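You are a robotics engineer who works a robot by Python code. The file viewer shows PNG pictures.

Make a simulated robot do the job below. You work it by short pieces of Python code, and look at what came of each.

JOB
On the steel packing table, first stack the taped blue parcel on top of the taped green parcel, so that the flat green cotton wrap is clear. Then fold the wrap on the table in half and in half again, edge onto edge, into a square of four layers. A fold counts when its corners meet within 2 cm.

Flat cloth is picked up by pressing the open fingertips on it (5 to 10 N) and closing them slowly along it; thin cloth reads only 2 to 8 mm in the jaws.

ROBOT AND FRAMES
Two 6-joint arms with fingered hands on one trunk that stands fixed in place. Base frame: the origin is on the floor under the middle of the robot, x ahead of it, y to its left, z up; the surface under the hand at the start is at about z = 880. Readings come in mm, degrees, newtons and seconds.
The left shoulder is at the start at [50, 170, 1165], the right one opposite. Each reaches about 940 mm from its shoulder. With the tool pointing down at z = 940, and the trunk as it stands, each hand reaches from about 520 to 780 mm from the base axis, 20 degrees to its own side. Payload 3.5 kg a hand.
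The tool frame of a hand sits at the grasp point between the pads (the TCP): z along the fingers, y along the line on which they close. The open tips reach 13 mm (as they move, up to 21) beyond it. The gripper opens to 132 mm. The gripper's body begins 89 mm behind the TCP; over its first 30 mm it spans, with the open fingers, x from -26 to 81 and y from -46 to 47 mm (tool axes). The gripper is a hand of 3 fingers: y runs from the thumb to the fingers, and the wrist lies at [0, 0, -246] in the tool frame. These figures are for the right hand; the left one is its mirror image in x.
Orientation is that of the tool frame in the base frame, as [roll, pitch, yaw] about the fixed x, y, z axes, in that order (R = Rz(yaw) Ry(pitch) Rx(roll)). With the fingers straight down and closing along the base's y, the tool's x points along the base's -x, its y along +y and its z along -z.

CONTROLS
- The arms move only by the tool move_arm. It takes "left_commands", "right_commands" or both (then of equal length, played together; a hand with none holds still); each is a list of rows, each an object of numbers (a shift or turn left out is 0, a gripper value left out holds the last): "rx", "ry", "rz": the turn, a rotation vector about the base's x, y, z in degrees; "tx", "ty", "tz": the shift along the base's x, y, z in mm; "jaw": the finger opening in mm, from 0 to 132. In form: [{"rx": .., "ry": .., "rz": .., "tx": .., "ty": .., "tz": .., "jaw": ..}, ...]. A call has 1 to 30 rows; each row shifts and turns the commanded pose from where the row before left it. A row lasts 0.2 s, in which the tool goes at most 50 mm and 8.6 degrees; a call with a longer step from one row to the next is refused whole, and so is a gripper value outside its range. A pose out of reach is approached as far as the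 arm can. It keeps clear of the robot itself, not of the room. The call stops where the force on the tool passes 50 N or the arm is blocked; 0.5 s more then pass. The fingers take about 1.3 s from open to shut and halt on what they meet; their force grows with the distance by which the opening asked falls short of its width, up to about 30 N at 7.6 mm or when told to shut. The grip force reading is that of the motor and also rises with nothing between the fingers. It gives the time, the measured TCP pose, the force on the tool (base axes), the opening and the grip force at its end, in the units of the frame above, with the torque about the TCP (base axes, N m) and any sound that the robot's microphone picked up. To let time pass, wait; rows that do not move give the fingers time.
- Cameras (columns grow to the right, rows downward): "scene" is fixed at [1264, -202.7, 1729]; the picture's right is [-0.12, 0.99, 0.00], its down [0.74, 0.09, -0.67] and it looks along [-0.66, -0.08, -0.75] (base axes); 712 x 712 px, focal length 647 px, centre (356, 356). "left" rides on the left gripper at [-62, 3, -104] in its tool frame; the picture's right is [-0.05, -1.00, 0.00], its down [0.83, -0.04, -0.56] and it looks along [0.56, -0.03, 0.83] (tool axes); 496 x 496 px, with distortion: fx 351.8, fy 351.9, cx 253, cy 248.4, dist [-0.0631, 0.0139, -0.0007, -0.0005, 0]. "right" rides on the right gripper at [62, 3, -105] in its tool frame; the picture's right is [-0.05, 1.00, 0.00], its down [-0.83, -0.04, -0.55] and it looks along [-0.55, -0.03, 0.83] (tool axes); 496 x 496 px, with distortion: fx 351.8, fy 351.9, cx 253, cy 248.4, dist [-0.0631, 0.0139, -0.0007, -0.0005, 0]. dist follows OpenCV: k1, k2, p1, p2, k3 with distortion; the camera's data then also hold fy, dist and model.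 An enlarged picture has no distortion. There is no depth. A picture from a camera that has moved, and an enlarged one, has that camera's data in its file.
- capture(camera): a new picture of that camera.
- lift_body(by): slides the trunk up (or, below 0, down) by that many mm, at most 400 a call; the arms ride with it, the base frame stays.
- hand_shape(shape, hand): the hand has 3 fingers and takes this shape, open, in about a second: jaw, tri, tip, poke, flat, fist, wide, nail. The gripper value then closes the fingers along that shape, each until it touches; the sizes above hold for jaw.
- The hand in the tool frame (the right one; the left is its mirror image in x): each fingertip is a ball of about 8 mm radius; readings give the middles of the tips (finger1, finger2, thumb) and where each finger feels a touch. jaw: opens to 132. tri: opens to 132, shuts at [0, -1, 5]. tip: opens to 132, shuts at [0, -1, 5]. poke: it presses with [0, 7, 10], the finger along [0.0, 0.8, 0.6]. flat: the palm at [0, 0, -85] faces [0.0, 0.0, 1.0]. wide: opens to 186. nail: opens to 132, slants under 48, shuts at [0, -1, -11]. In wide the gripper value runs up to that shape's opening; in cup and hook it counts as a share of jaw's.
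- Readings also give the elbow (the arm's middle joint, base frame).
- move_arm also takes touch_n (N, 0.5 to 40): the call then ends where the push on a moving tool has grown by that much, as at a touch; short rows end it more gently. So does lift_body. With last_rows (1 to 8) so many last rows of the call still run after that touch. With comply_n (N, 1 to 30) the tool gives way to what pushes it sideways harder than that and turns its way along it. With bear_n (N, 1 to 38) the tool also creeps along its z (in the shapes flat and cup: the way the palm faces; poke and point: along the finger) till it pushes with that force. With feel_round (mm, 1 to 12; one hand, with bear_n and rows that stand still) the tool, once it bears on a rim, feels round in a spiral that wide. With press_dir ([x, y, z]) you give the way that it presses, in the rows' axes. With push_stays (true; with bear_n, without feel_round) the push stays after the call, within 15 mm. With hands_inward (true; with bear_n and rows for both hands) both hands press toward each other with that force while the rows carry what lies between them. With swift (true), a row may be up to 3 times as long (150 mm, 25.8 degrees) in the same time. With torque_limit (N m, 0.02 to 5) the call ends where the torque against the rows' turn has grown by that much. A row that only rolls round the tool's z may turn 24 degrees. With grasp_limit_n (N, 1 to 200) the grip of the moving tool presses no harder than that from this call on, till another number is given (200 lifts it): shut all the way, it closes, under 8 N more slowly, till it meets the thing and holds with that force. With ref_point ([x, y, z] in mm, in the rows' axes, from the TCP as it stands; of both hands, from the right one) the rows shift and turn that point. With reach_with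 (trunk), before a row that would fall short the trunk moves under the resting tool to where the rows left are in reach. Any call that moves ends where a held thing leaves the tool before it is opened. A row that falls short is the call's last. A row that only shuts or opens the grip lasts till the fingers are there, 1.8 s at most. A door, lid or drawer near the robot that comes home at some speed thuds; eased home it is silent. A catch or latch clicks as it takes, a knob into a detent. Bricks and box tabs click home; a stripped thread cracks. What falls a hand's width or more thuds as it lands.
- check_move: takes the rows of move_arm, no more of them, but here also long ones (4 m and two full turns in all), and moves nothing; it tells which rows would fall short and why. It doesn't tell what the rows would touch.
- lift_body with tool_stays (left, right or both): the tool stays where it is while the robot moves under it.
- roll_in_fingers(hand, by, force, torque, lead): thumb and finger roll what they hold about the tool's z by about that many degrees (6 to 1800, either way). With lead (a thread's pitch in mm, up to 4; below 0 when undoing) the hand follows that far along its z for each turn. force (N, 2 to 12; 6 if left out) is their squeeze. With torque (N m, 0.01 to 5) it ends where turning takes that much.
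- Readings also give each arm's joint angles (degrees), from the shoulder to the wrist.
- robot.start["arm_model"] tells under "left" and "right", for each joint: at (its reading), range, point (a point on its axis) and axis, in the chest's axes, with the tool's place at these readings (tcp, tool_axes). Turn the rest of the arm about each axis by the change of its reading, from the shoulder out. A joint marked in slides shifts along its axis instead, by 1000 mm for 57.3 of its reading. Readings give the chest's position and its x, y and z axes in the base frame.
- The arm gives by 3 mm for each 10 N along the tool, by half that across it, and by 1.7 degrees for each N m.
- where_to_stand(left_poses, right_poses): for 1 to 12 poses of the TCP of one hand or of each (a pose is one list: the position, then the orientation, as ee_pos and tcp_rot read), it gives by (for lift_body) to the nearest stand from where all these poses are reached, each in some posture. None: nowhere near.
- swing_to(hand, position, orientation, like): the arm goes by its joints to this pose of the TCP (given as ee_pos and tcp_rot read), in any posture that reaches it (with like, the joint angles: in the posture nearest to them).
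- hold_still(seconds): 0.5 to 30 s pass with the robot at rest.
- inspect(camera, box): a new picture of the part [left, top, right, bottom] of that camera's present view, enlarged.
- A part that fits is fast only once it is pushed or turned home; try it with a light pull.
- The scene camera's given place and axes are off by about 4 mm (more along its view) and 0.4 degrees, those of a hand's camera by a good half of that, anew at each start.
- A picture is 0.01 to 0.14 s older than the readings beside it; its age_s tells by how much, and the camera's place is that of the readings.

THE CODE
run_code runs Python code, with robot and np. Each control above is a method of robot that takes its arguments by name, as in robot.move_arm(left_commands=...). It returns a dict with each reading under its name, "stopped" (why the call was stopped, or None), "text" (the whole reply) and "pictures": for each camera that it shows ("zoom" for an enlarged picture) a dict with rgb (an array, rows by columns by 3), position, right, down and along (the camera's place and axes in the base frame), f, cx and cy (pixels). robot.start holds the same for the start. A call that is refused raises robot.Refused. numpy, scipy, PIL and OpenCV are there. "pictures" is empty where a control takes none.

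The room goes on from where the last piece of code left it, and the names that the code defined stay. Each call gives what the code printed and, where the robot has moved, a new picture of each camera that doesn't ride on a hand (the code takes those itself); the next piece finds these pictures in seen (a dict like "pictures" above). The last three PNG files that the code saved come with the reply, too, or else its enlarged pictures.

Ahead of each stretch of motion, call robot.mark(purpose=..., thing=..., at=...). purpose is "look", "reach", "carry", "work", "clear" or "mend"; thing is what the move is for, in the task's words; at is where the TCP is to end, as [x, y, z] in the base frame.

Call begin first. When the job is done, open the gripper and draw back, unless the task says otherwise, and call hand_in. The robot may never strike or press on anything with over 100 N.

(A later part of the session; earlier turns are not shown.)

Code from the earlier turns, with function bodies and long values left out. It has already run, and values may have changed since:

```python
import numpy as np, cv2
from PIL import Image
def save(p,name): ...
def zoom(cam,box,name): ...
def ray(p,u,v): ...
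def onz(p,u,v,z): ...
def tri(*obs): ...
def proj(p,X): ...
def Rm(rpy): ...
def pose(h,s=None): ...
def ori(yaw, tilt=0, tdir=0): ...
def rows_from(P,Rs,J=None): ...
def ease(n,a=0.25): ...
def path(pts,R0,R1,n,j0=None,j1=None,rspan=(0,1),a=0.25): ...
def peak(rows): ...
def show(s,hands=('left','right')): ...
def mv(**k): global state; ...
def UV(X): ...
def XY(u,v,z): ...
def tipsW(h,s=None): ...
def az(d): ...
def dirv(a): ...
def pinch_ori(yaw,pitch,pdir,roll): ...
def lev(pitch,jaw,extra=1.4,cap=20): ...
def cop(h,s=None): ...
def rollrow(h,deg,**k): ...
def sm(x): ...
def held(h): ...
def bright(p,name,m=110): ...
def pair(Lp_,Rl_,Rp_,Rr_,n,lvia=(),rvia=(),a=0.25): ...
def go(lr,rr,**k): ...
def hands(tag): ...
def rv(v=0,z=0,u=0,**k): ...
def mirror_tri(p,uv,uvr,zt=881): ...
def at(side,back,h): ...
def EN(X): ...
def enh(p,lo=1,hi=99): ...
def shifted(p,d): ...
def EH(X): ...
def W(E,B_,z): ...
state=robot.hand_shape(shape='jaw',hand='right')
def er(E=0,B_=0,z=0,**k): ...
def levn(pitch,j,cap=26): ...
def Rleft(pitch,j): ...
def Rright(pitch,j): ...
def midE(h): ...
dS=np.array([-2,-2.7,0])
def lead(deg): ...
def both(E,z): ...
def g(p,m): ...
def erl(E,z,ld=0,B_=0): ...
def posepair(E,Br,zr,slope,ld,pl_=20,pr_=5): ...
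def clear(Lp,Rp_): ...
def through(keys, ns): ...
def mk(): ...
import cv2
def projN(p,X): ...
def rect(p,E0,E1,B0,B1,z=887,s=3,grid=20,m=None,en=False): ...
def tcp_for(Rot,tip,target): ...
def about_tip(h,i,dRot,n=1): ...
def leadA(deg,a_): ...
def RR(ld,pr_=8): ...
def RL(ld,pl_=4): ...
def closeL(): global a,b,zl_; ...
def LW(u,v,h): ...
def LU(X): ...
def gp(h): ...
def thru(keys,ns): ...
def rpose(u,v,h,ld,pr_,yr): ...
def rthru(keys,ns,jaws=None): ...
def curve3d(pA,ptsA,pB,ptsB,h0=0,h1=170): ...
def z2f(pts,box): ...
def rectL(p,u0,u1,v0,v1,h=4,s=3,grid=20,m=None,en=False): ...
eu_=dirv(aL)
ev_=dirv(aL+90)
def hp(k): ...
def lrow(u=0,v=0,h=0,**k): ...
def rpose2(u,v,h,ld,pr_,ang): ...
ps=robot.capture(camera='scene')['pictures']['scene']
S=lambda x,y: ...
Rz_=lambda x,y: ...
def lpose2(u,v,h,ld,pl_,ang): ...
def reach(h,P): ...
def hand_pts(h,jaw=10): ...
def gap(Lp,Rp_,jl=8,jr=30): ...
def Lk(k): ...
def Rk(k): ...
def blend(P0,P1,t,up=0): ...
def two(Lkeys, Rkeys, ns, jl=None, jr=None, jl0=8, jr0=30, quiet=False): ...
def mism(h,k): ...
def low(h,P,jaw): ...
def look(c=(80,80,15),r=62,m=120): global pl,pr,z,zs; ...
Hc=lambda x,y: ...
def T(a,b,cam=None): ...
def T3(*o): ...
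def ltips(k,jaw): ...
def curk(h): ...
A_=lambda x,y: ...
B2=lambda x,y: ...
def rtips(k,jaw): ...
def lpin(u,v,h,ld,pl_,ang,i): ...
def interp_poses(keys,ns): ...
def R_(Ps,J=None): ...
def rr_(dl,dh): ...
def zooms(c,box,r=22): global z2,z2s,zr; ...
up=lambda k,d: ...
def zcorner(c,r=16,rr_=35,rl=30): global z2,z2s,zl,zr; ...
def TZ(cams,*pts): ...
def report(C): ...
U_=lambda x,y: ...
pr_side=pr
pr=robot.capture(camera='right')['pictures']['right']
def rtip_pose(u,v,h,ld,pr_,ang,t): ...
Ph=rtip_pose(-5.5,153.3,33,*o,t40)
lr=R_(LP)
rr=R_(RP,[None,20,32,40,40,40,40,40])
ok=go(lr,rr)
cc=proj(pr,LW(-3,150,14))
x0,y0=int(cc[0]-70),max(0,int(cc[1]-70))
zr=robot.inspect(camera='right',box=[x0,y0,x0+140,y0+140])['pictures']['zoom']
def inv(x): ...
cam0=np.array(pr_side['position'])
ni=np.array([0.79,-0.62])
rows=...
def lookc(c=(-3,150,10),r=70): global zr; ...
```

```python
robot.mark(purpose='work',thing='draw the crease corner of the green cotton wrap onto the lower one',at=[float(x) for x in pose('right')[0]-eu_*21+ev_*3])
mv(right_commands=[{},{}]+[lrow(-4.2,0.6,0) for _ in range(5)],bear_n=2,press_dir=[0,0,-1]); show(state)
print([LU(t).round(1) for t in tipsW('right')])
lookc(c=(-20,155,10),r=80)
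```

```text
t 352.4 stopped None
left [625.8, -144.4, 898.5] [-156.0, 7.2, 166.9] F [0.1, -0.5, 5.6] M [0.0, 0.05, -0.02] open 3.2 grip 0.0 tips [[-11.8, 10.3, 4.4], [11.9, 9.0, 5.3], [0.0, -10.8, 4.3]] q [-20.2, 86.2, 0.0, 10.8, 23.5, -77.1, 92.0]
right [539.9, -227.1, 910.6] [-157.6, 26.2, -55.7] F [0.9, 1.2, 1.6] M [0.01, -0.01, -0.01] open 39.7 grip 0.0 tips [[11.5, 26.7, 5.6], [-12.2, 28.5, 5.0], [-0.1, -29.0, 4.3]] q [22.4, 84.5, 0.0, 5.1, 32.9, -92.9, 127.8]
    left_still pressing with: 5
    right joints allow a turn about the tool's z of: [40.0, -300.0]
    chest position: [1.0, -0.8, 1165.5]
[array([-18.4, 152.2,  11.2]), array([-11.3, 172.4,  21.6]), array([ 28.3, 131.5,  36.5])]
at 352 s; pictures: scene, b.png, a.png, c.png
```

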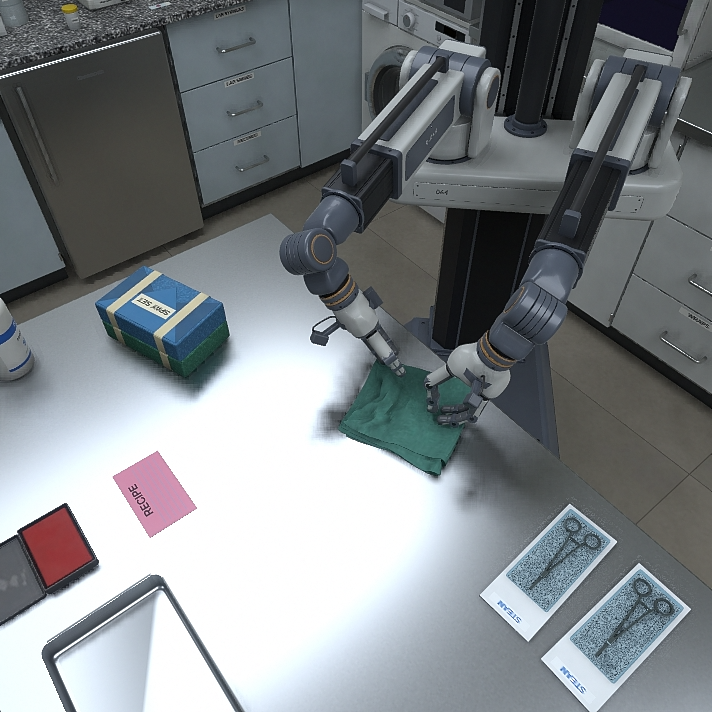

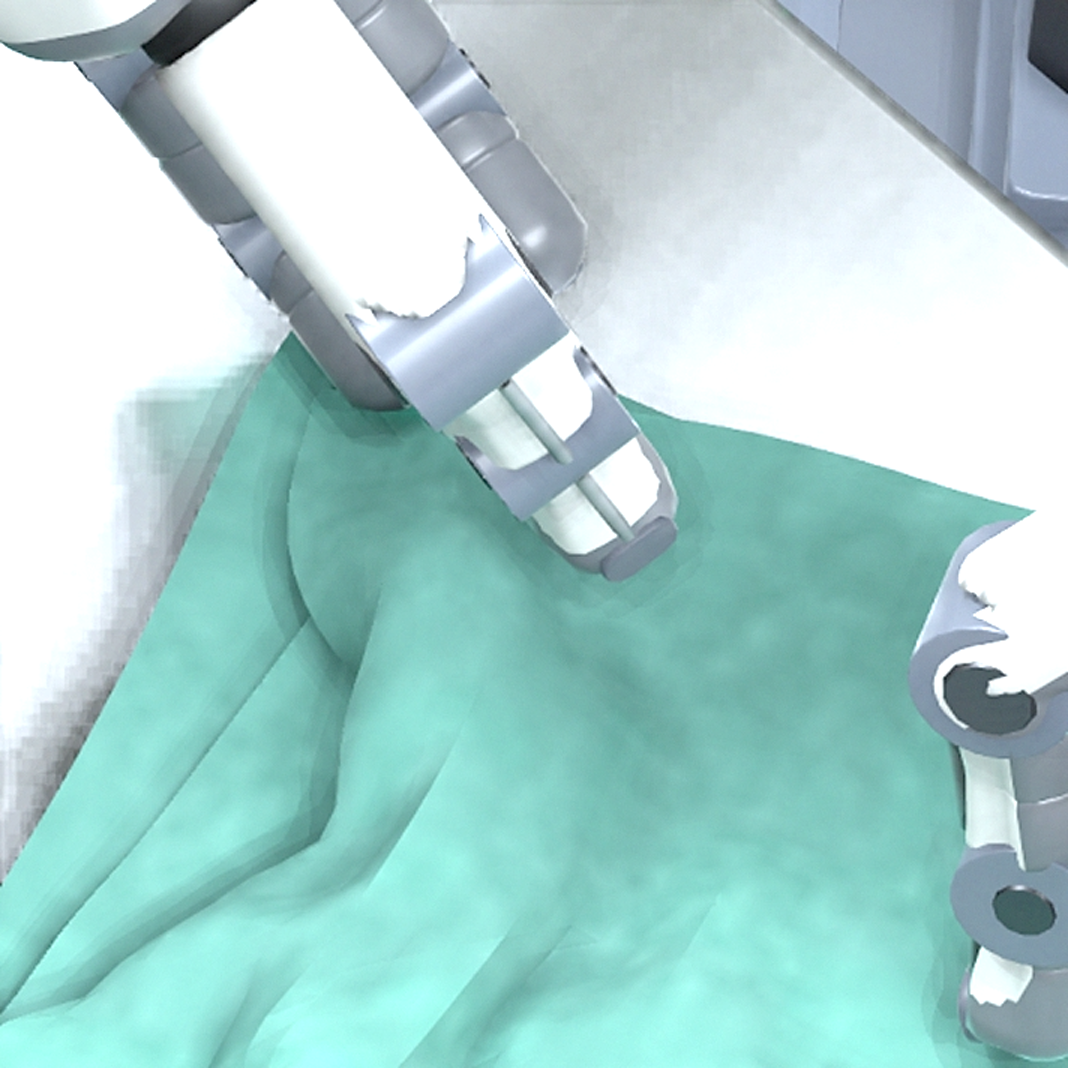

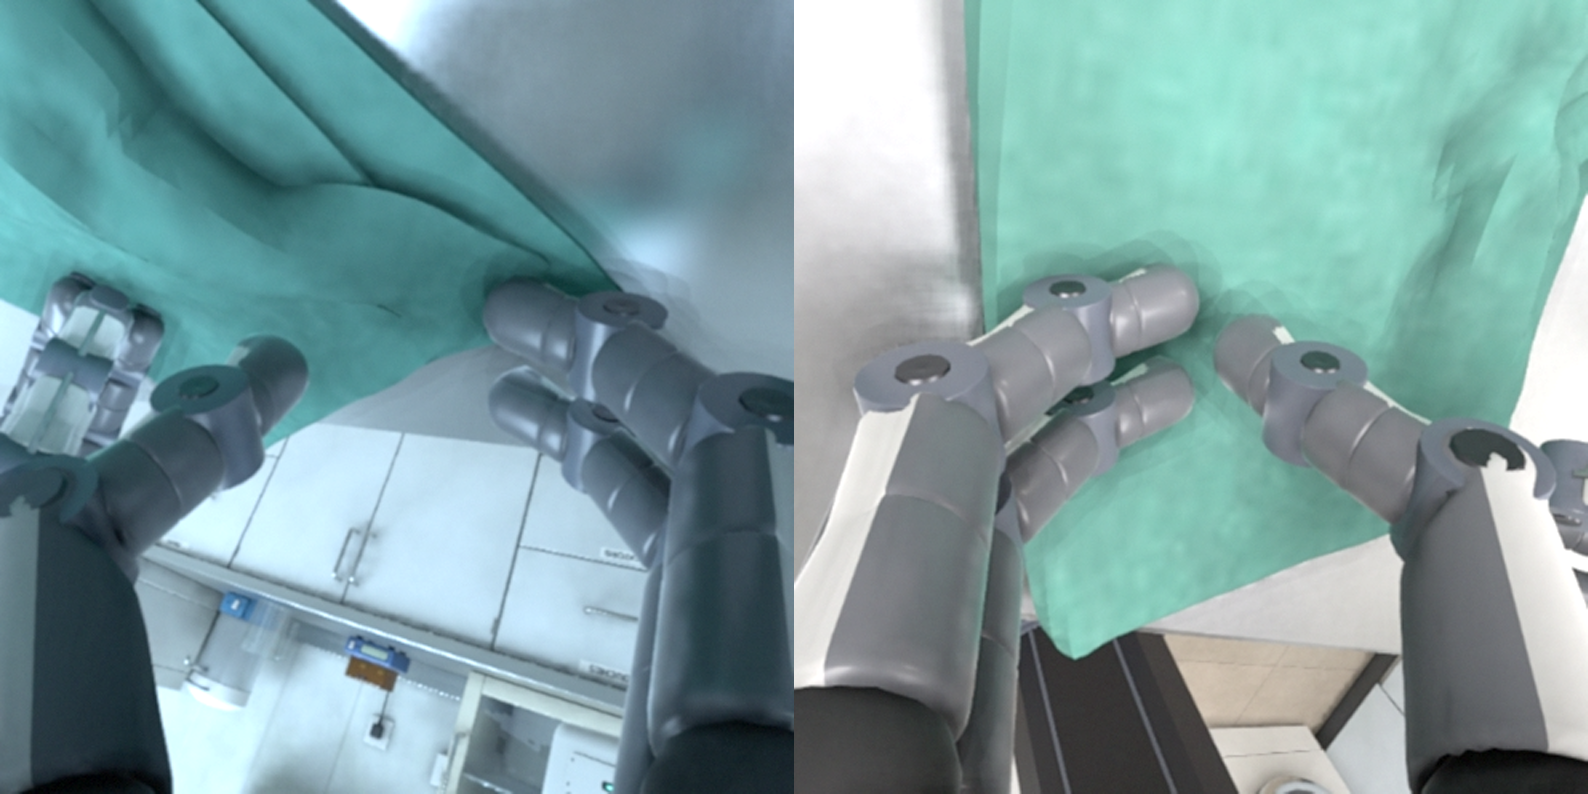

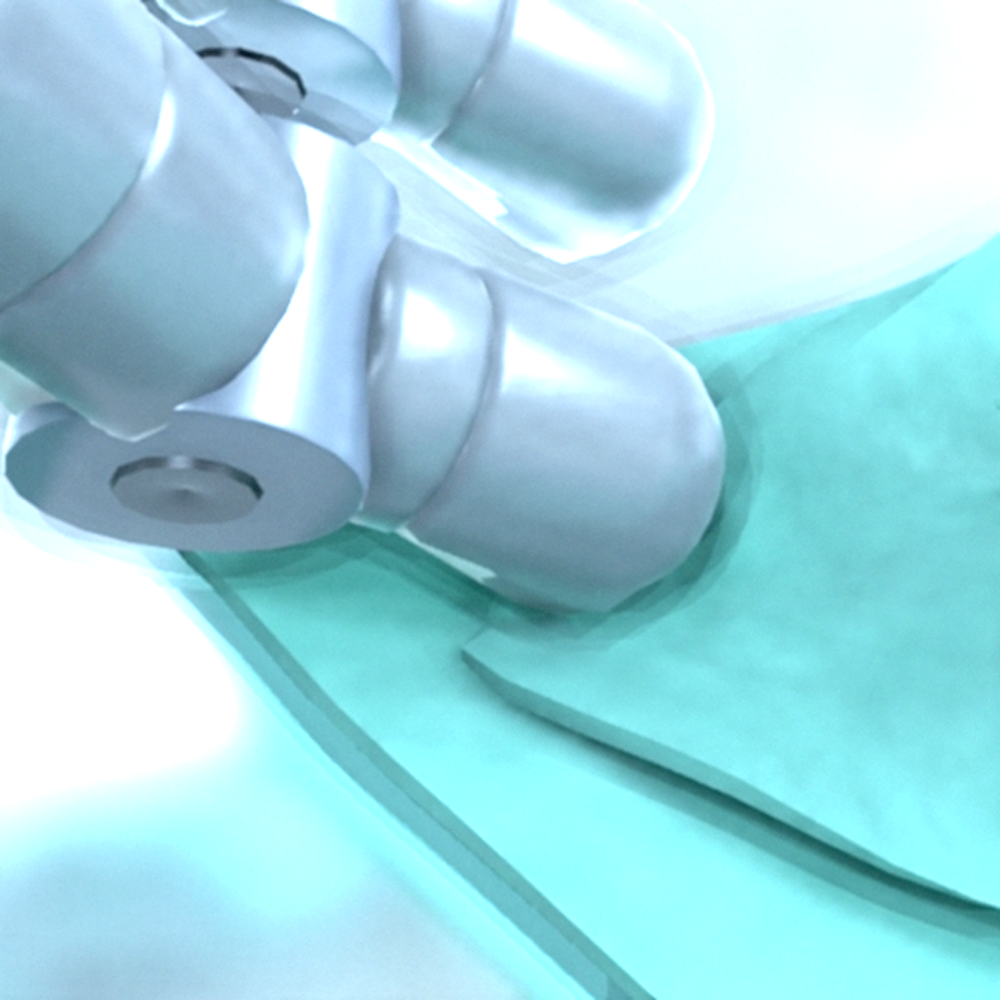

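```python
for n_,p_,h_ in (('corner',(463,653),6),('fold',(490,625),6),('edge',(600,738),8),('edge2',(990,908),10),('R edge',(185,550),3),('R edge2',(400,770),3),('R edge3',(650,998),3),('crease up',(720,405),8),('crease up2',(830,340),8),('crease low',(690,345),4)):
    print(n_,LU(onz(zr,*U_(*p_),880.5+h_)).round(1))
Image.fromarray(cv2.resize(enh(zr),(1000,1000),interpolation=cv2.INTER_CUBIC)[::-1,::-1]).save('a.png')
cc=proj(shifted(ps,dS),LW(70,80,8)); z3=robot.inspect(camera='scene',box=[int(cc[0]-80),int(cc[1]-80),int(cc[0]+80),int(cc[1]+80)])['pictures']['zoom']; z3s=shifted(z3,dS)
Image.fromarray(rectL(z3s,-50,200,-30,210,h=5,m=120,s=4)).save('b.png')
```

```text
corner [-25.2 147.4   6. ]
fold [-22.9 149.    6. ]
edge [-22.3 137.9   8. ]
edge2 [-10.3 119.9  10. ]
R edge [-34.7 162.    3. ]
R edge2 [-29.9 143.3   3. ]
R edge3 [-24.5 126.    3. ]
crease up [ -1.4 161.3   8. ]
crease up2 [ 10.4 166.1   8. ]
crease low [  3.7 172.2   4. ]
at 352 s; pictures: a.png, b.png
```

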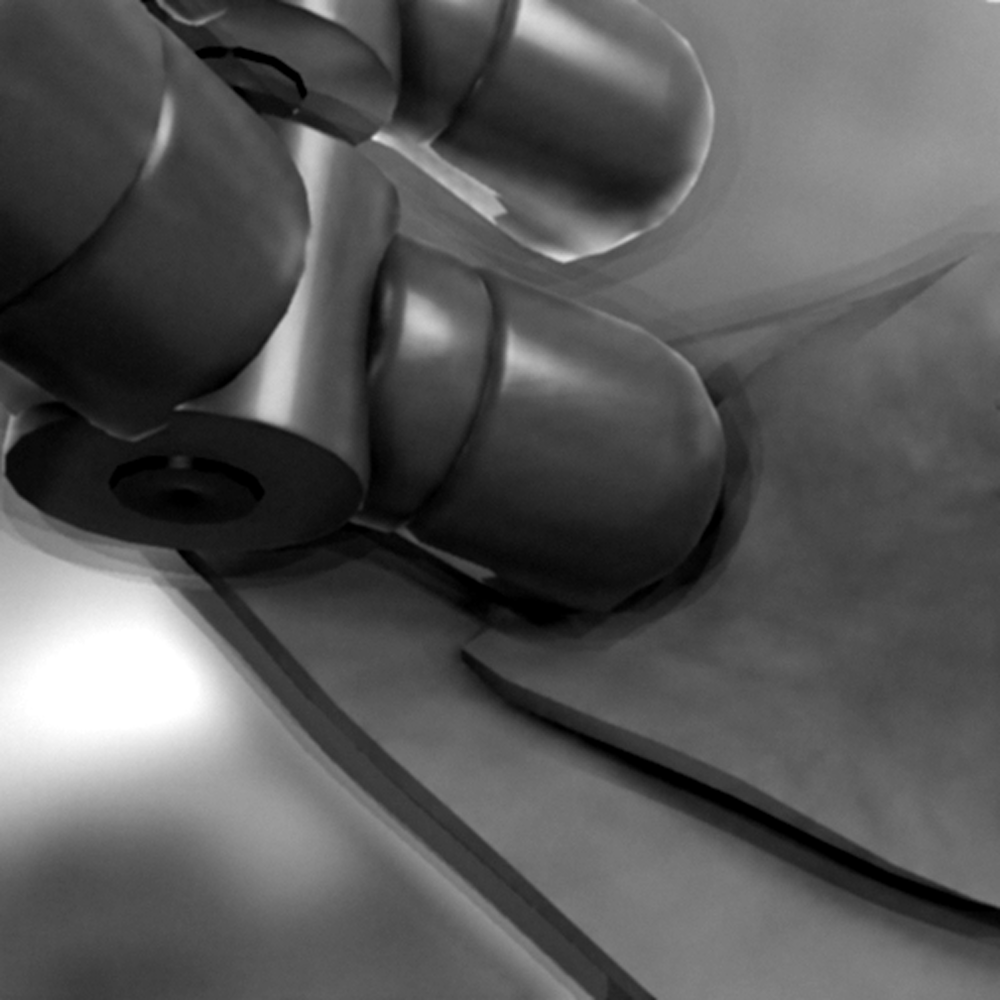

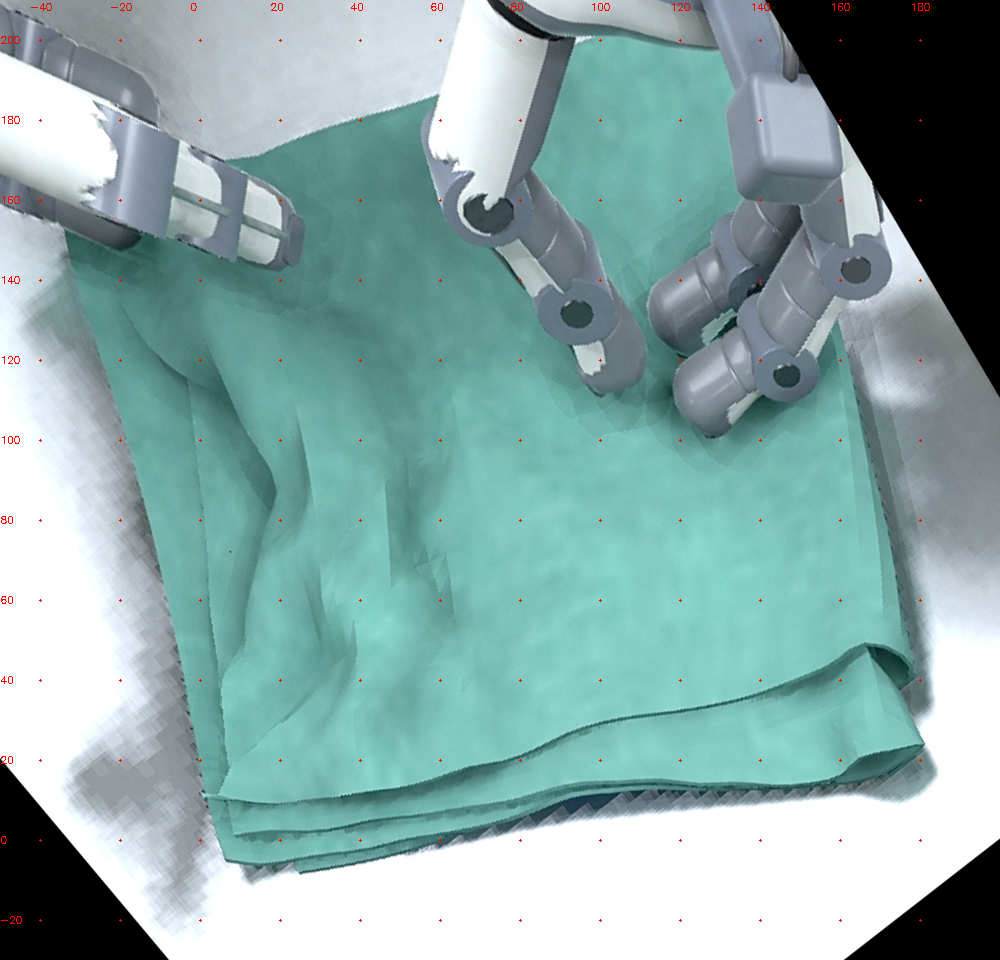

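```python
kr=curk('right'); print(kr)
kR13=(-4,156,48,0,52,-58)
lr,rr=two(None,[kr,up(kr,7),(kr[0]-2,kr[1]+2,kr[2]+18,14,34,-41),kR13],[2,2,5],jr=[None]*9,jl0=4,jr0=40)
robot.mark(purpose='look',thing='crease corner of the green cotton wrap',at=[float(x) for x in Rk(kR13)[0]])
c=robot.check_move(right_commands=rr); print(c['text'][:200])
if 'every row is in reach' in c['text']:
    mv(right_commands=rr); show(state,['right']); lookc(c=(-18,148,8),r=75)
```

```text
(np.float64(4.4), np.float64(147.3), np.float64(27.3), np.float64(20.0), np.float64(28.0), np.float64(-34.8))
clear 337 gap (40, (0, -51, -47), (0, -45, -25)) reach 610 551
every row is in reach
right fingertips at the last pose, as now bent (base frame): [[502.0, -235.0, 917.0], [500.0, -221.0, 935.0], [557.0, -228.0, 927.0]]
t 354.8 stopped None
right [527.3, -232.7, 930.2] [-179.7, 52.0, -88.9] F [0.7, -0.5, -1.0] M [0.05, 0.0, 0.0] open 40.6 grip 0.0 tips [[11.6, 27.8, 5.6], [-12.2, 28.5, 5.0], [-0.1, -29.0, 4.3]] q [28.1, 81.3, 0.0, 7.4, 46.1, -106.4, 154.3]
    left_still pressing with: 5
    right joints allow a turn about the tool's z of: [10.0, -320.0]
    chest position: [1.1, -1.1, 1165.4]
at 355 s; pictures: scene, b.png, a.png, c.png
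```

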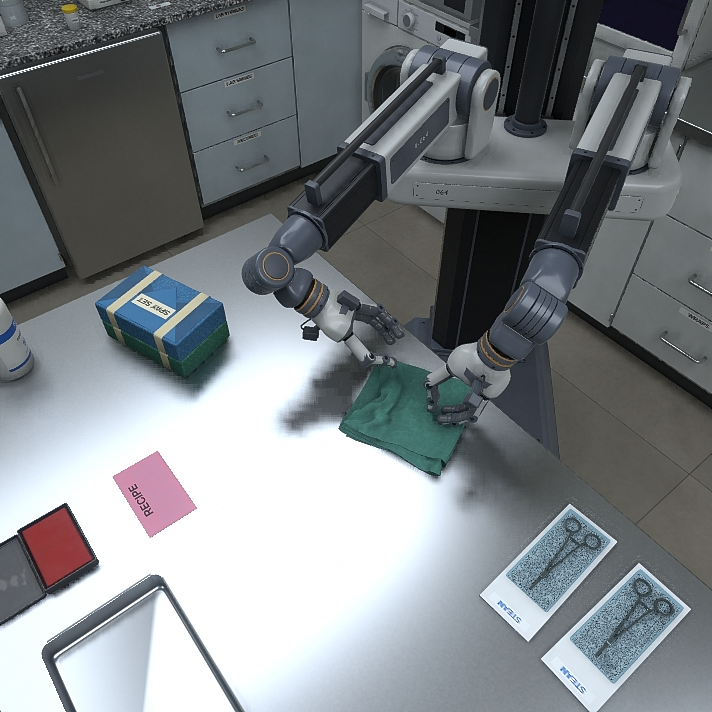

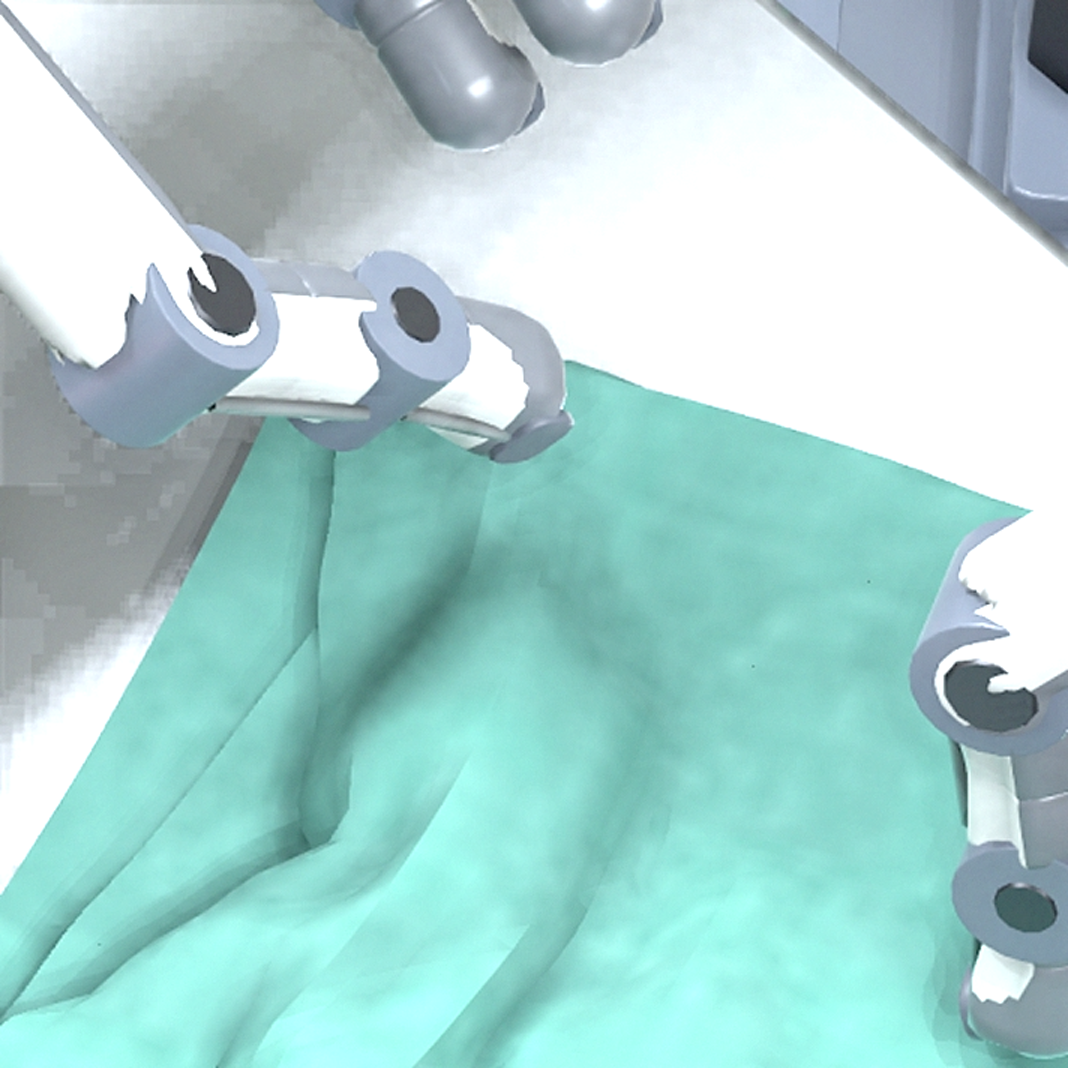

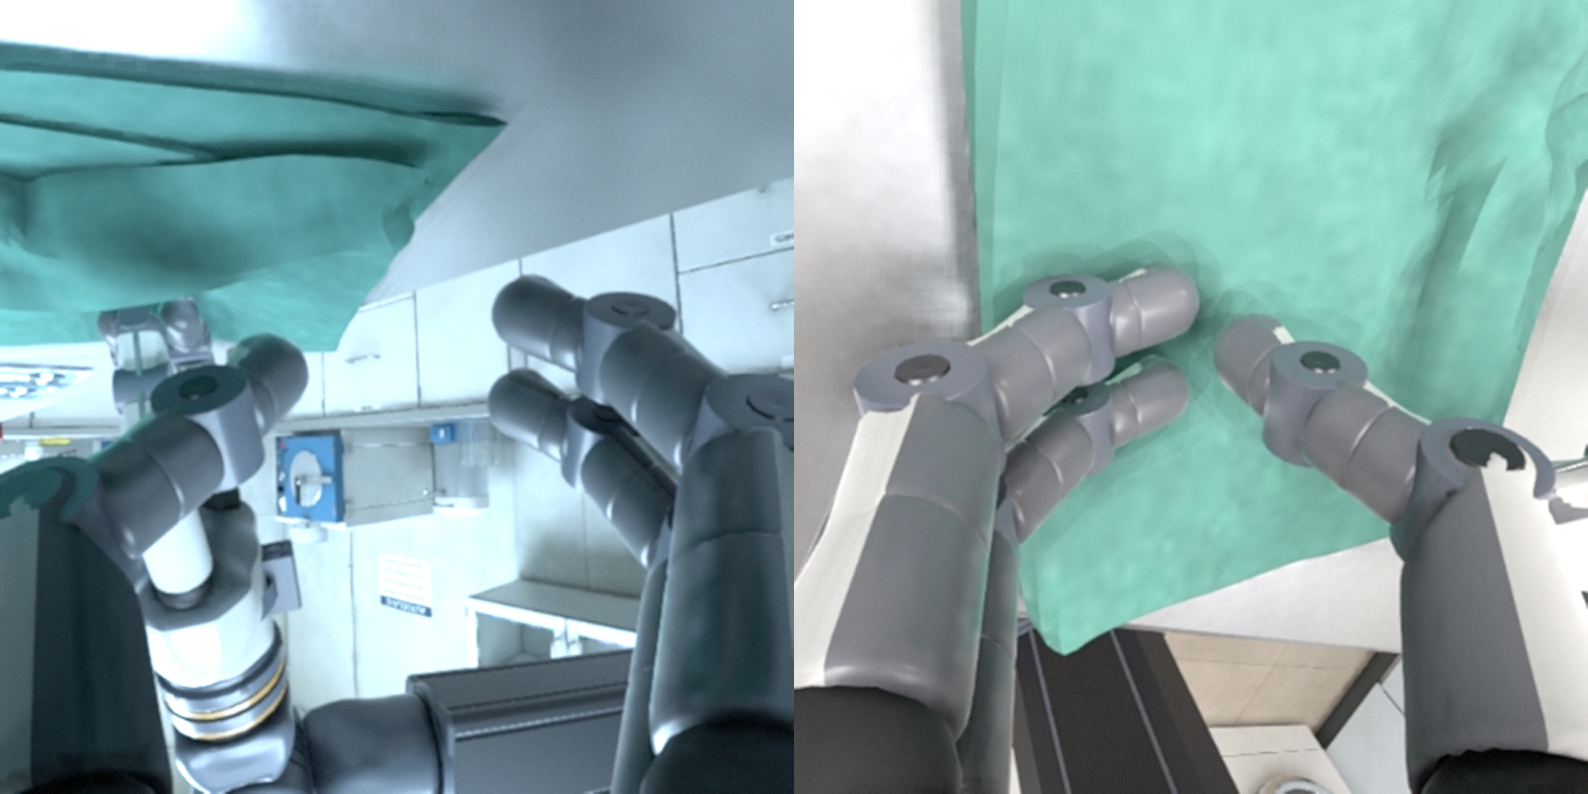

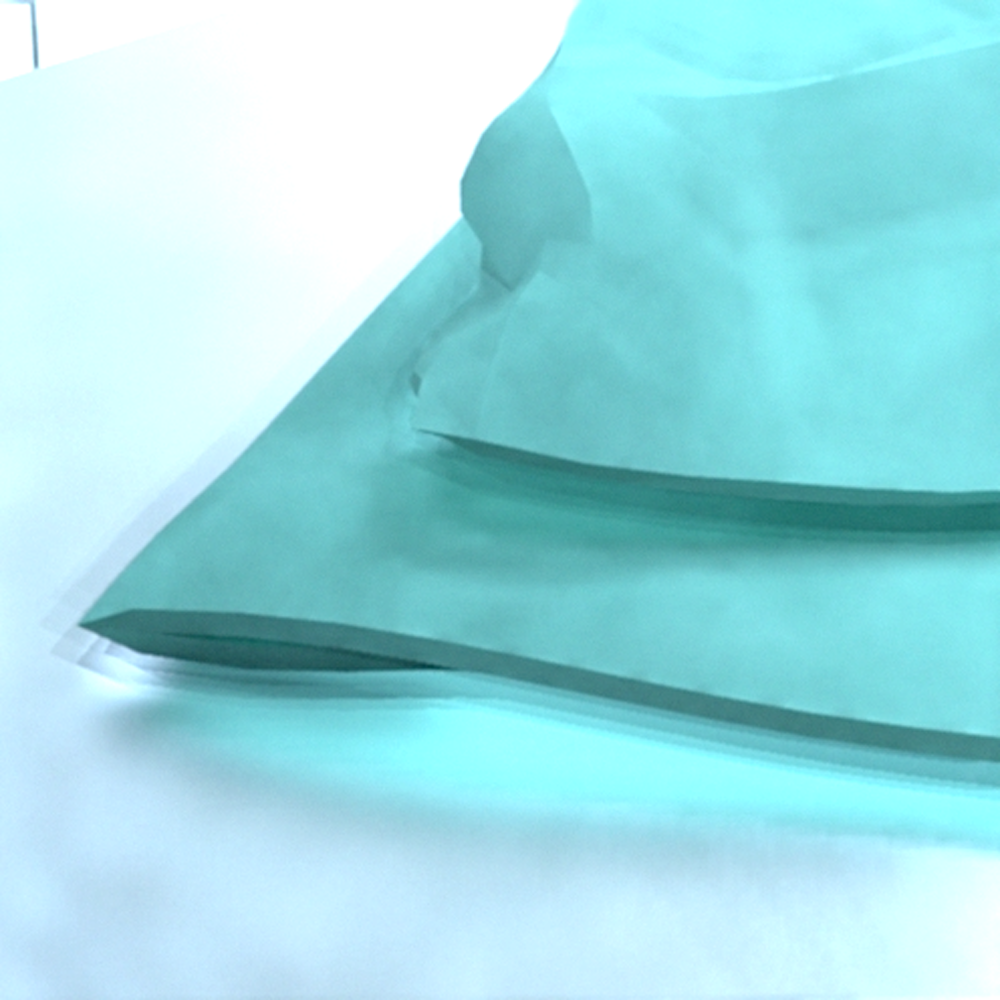

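```python
for n_,p_,hs in (('corner',(416,429),(5,6.5,8)),('P1',(485,440),(7,9)),('ear2',(418,380),(5,7)),('ear3',(500,290),(6,9)),('bump',(462,195),(8,12)),('cR',(78,626),(3,4.5,6))):
    print(n_,[LU(onz(zr,*U_(*p_),880.5+h_)).round(1).tolist() for h_ in hs])
Image.fromarray(cv2.resize(enh(zr),(1000,1000),interpolation=cv2.INTER_CUBIC)[::-1,::-1]).save('a.png')
Image.fromarray(rectL(pr,-50,40,70,190,h=7,m=140,s=8,grid=10)).save('b.png')
cc=proj(pr,LW(-16,142,7)); x0,y0=int(cc[0]-45),int(cc[1]-45); zq=robot.inspect(camera='right',box=[x0,y0,x0+90,y0+90])['pictures']['zoom']
a=zq['rgb'][...,1].astype(float); lo,hi=np.percentile(a,[0.5,85]); Image.fromarray(cv2.resize((np.clip((a-lo)/(hi-lo),0,1)**0.7*255).astype(np.uint8),(1000,1000),interpolation=cv2.INTER_CUBIC)[::-1,::-1]).save('c.png')
```

```text
corner [[-9.9, 158.2, 5.0], [-12.4, 156.5, 6.5], [-14.9, 154.9, 8.0]]
P1 [[-12.7, 152.0, 7.0], [-16.1, 149.9, 9.0]]
ear2 [[-4.8, 161.3, 5.0], [-8.4, 158.9, 7.0]]
ear3 [[5.9, 162.0, 6.0], [-0.1, 158.4, 9.0]]
bump [[13.8, 169.5, 8.0], [5.1, 164.0, 12.0]]
cR [[-30.6, 164.6, 3.0], [-32.6, 162.8, 4.5], [-34.5, 161.0, 6.0]]
at 355 s; pictures: a.png, b.png, c.png
```

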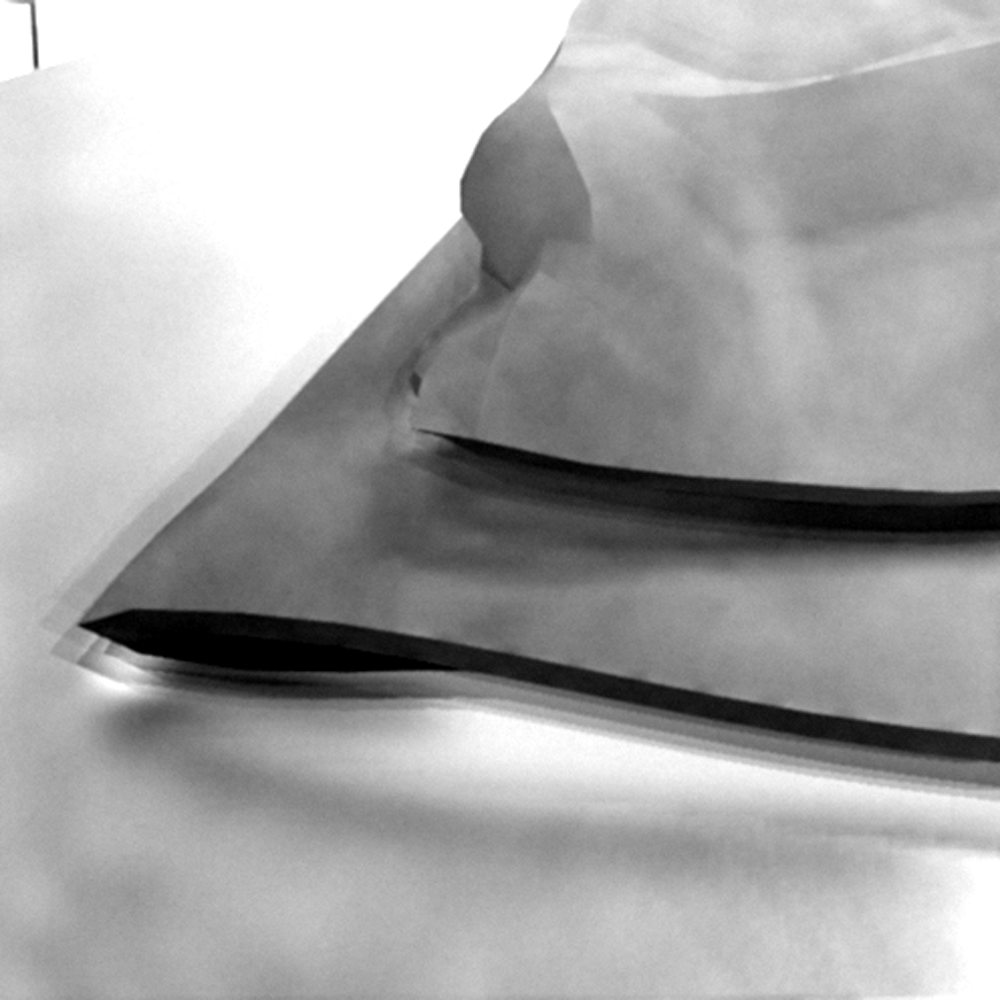

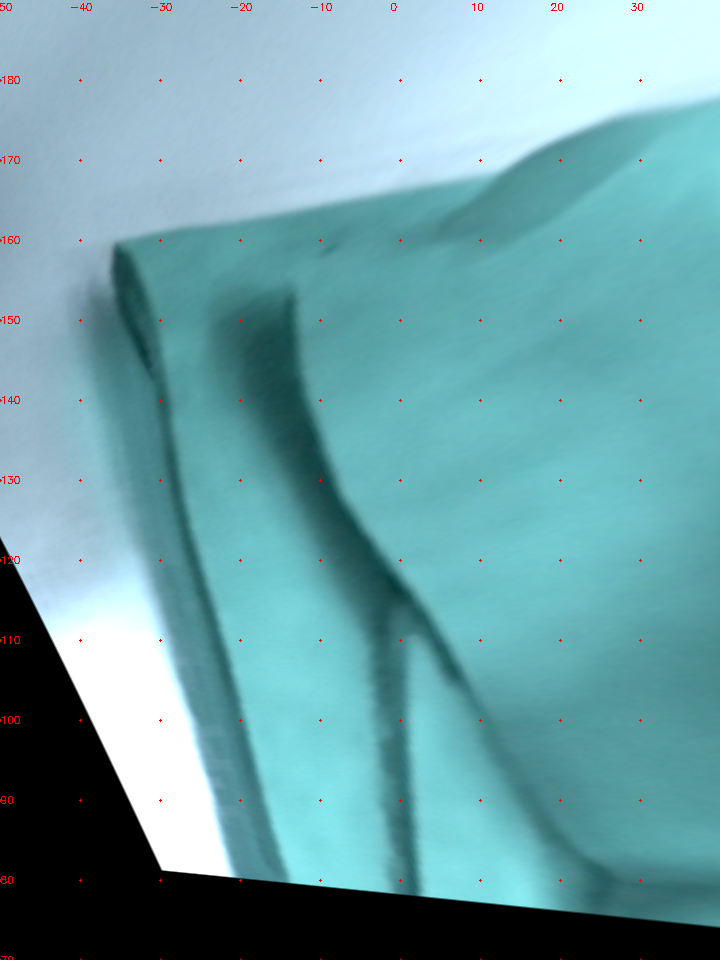

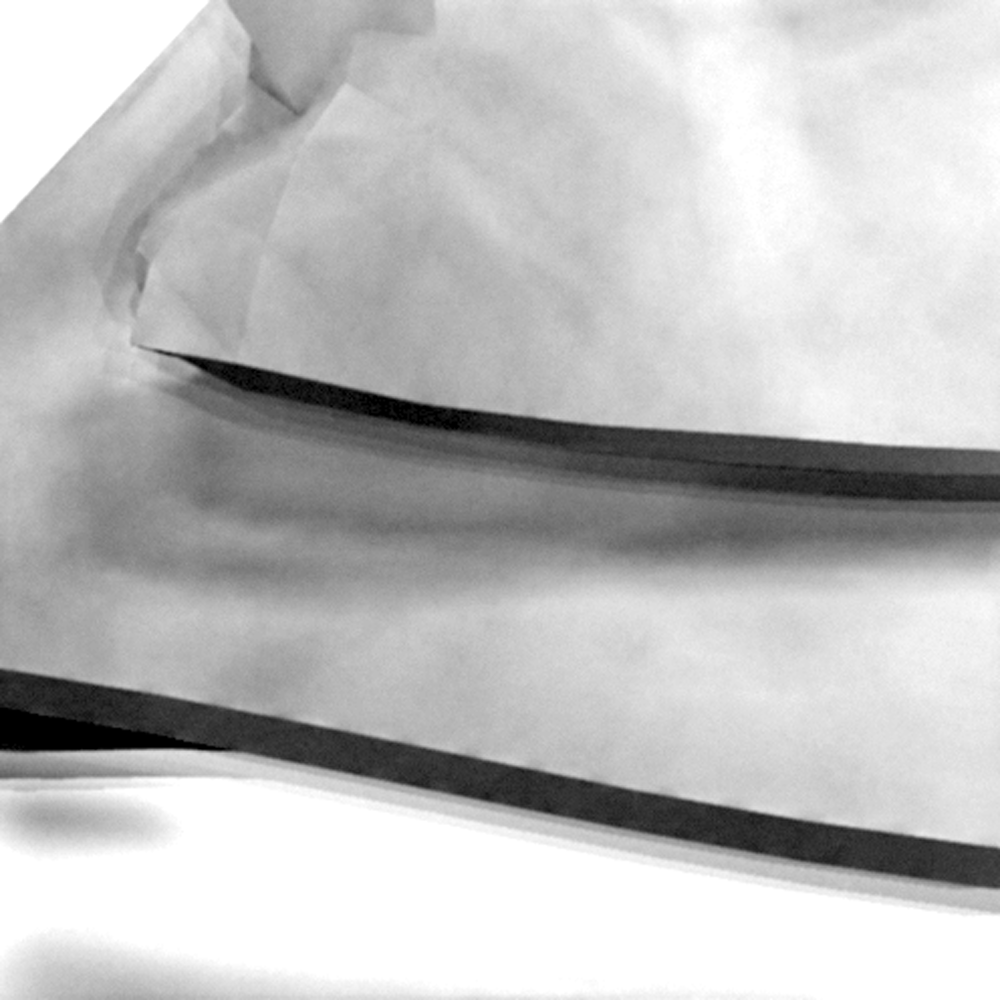

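```python
kR14=(-48,128,27,0,52,-58); P=Rk(kR14); print(LU(P[0]+P[1].apply([62,3,-105])).round(),low('right',P,40),[LU(P[0]+P[1].apply(t)).round() for t in state['right_fingertips']],(P[0]+P[1].apply([0,0,-246])).round(),(P[0]+P[1].apply([81,0,-110])).round())
lr,rr=two(None,[kR13,(-32,138,41,0,52,-58),kR14],[2,2],jl0=4,jr0=40)
robot.mark(purpose='look',thing='crease corner of the green cotton wrap',at=[float(x) for x in P[0]])
c=robot.check_move(right_commands=rr); print(c['text'][:300])
if 'every row is in reach' in c['text']:
    mv(right_commands=rr); show(state,['right']); look(c=(0,130,10),r=36)
    cc=proj(pr,LW(-14,138,9)); print(cc); x0,y0=int(cc[0]-55),int(cc[1]-55); zr=robot.inspect(camera='right',box=[x0,y0,x0+110,y0+110])['pictures']['zoom']
    Image.fromarray(cv2.resize(g(zr,110),(1000,1000),interpolation=cv2.INTER_CUBIC)[::-1,::-1]).save('c.png')
```

```text
[-154.   64.   45.] (8.9, [12.0, 28.0, 4.0]) [array([-67., 148.,  16.]), array([-55., 156.,  35.]), array([-31., 103.,  26.])] [ 532. -477. 1061.] [ 531. -420.  913.]
clear 384 gap (65, (0, -51, -47), (0, -32, -3)) reach 610 581
every row is in reach
right fingertips at the last pose, as now bent (base frame): [[503.0, -286.0, 896.0], [503.0, -271.0, 915.0], [560.0, -278.0, 906.0]]
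t 356.4 stopped None
right [529.2, -283.4, 908.6] [179.5, 51.9, -90.0] F [-0.1, 1.0, 0.2] M [0.01, -0.01, 0.04] open 40.6 grip 0.0 tips [[11.6, 27.8, 5.6], [-12.2, 28.5, 5.0], [-0.1, -29.0, 4.3]] q [32.3, 79.7, 0.0, 9.1, 44.1, -108.2, 150.7]
    left_still pressing with: 5
    right joints allow a turn about the tool's z of: [20.0, -320.0]
    chest position: [1.1, -1.1, 1165.5]
[237.8 196.1]
at 356 s; pictures: scene, b.png, a.png, c.png
```

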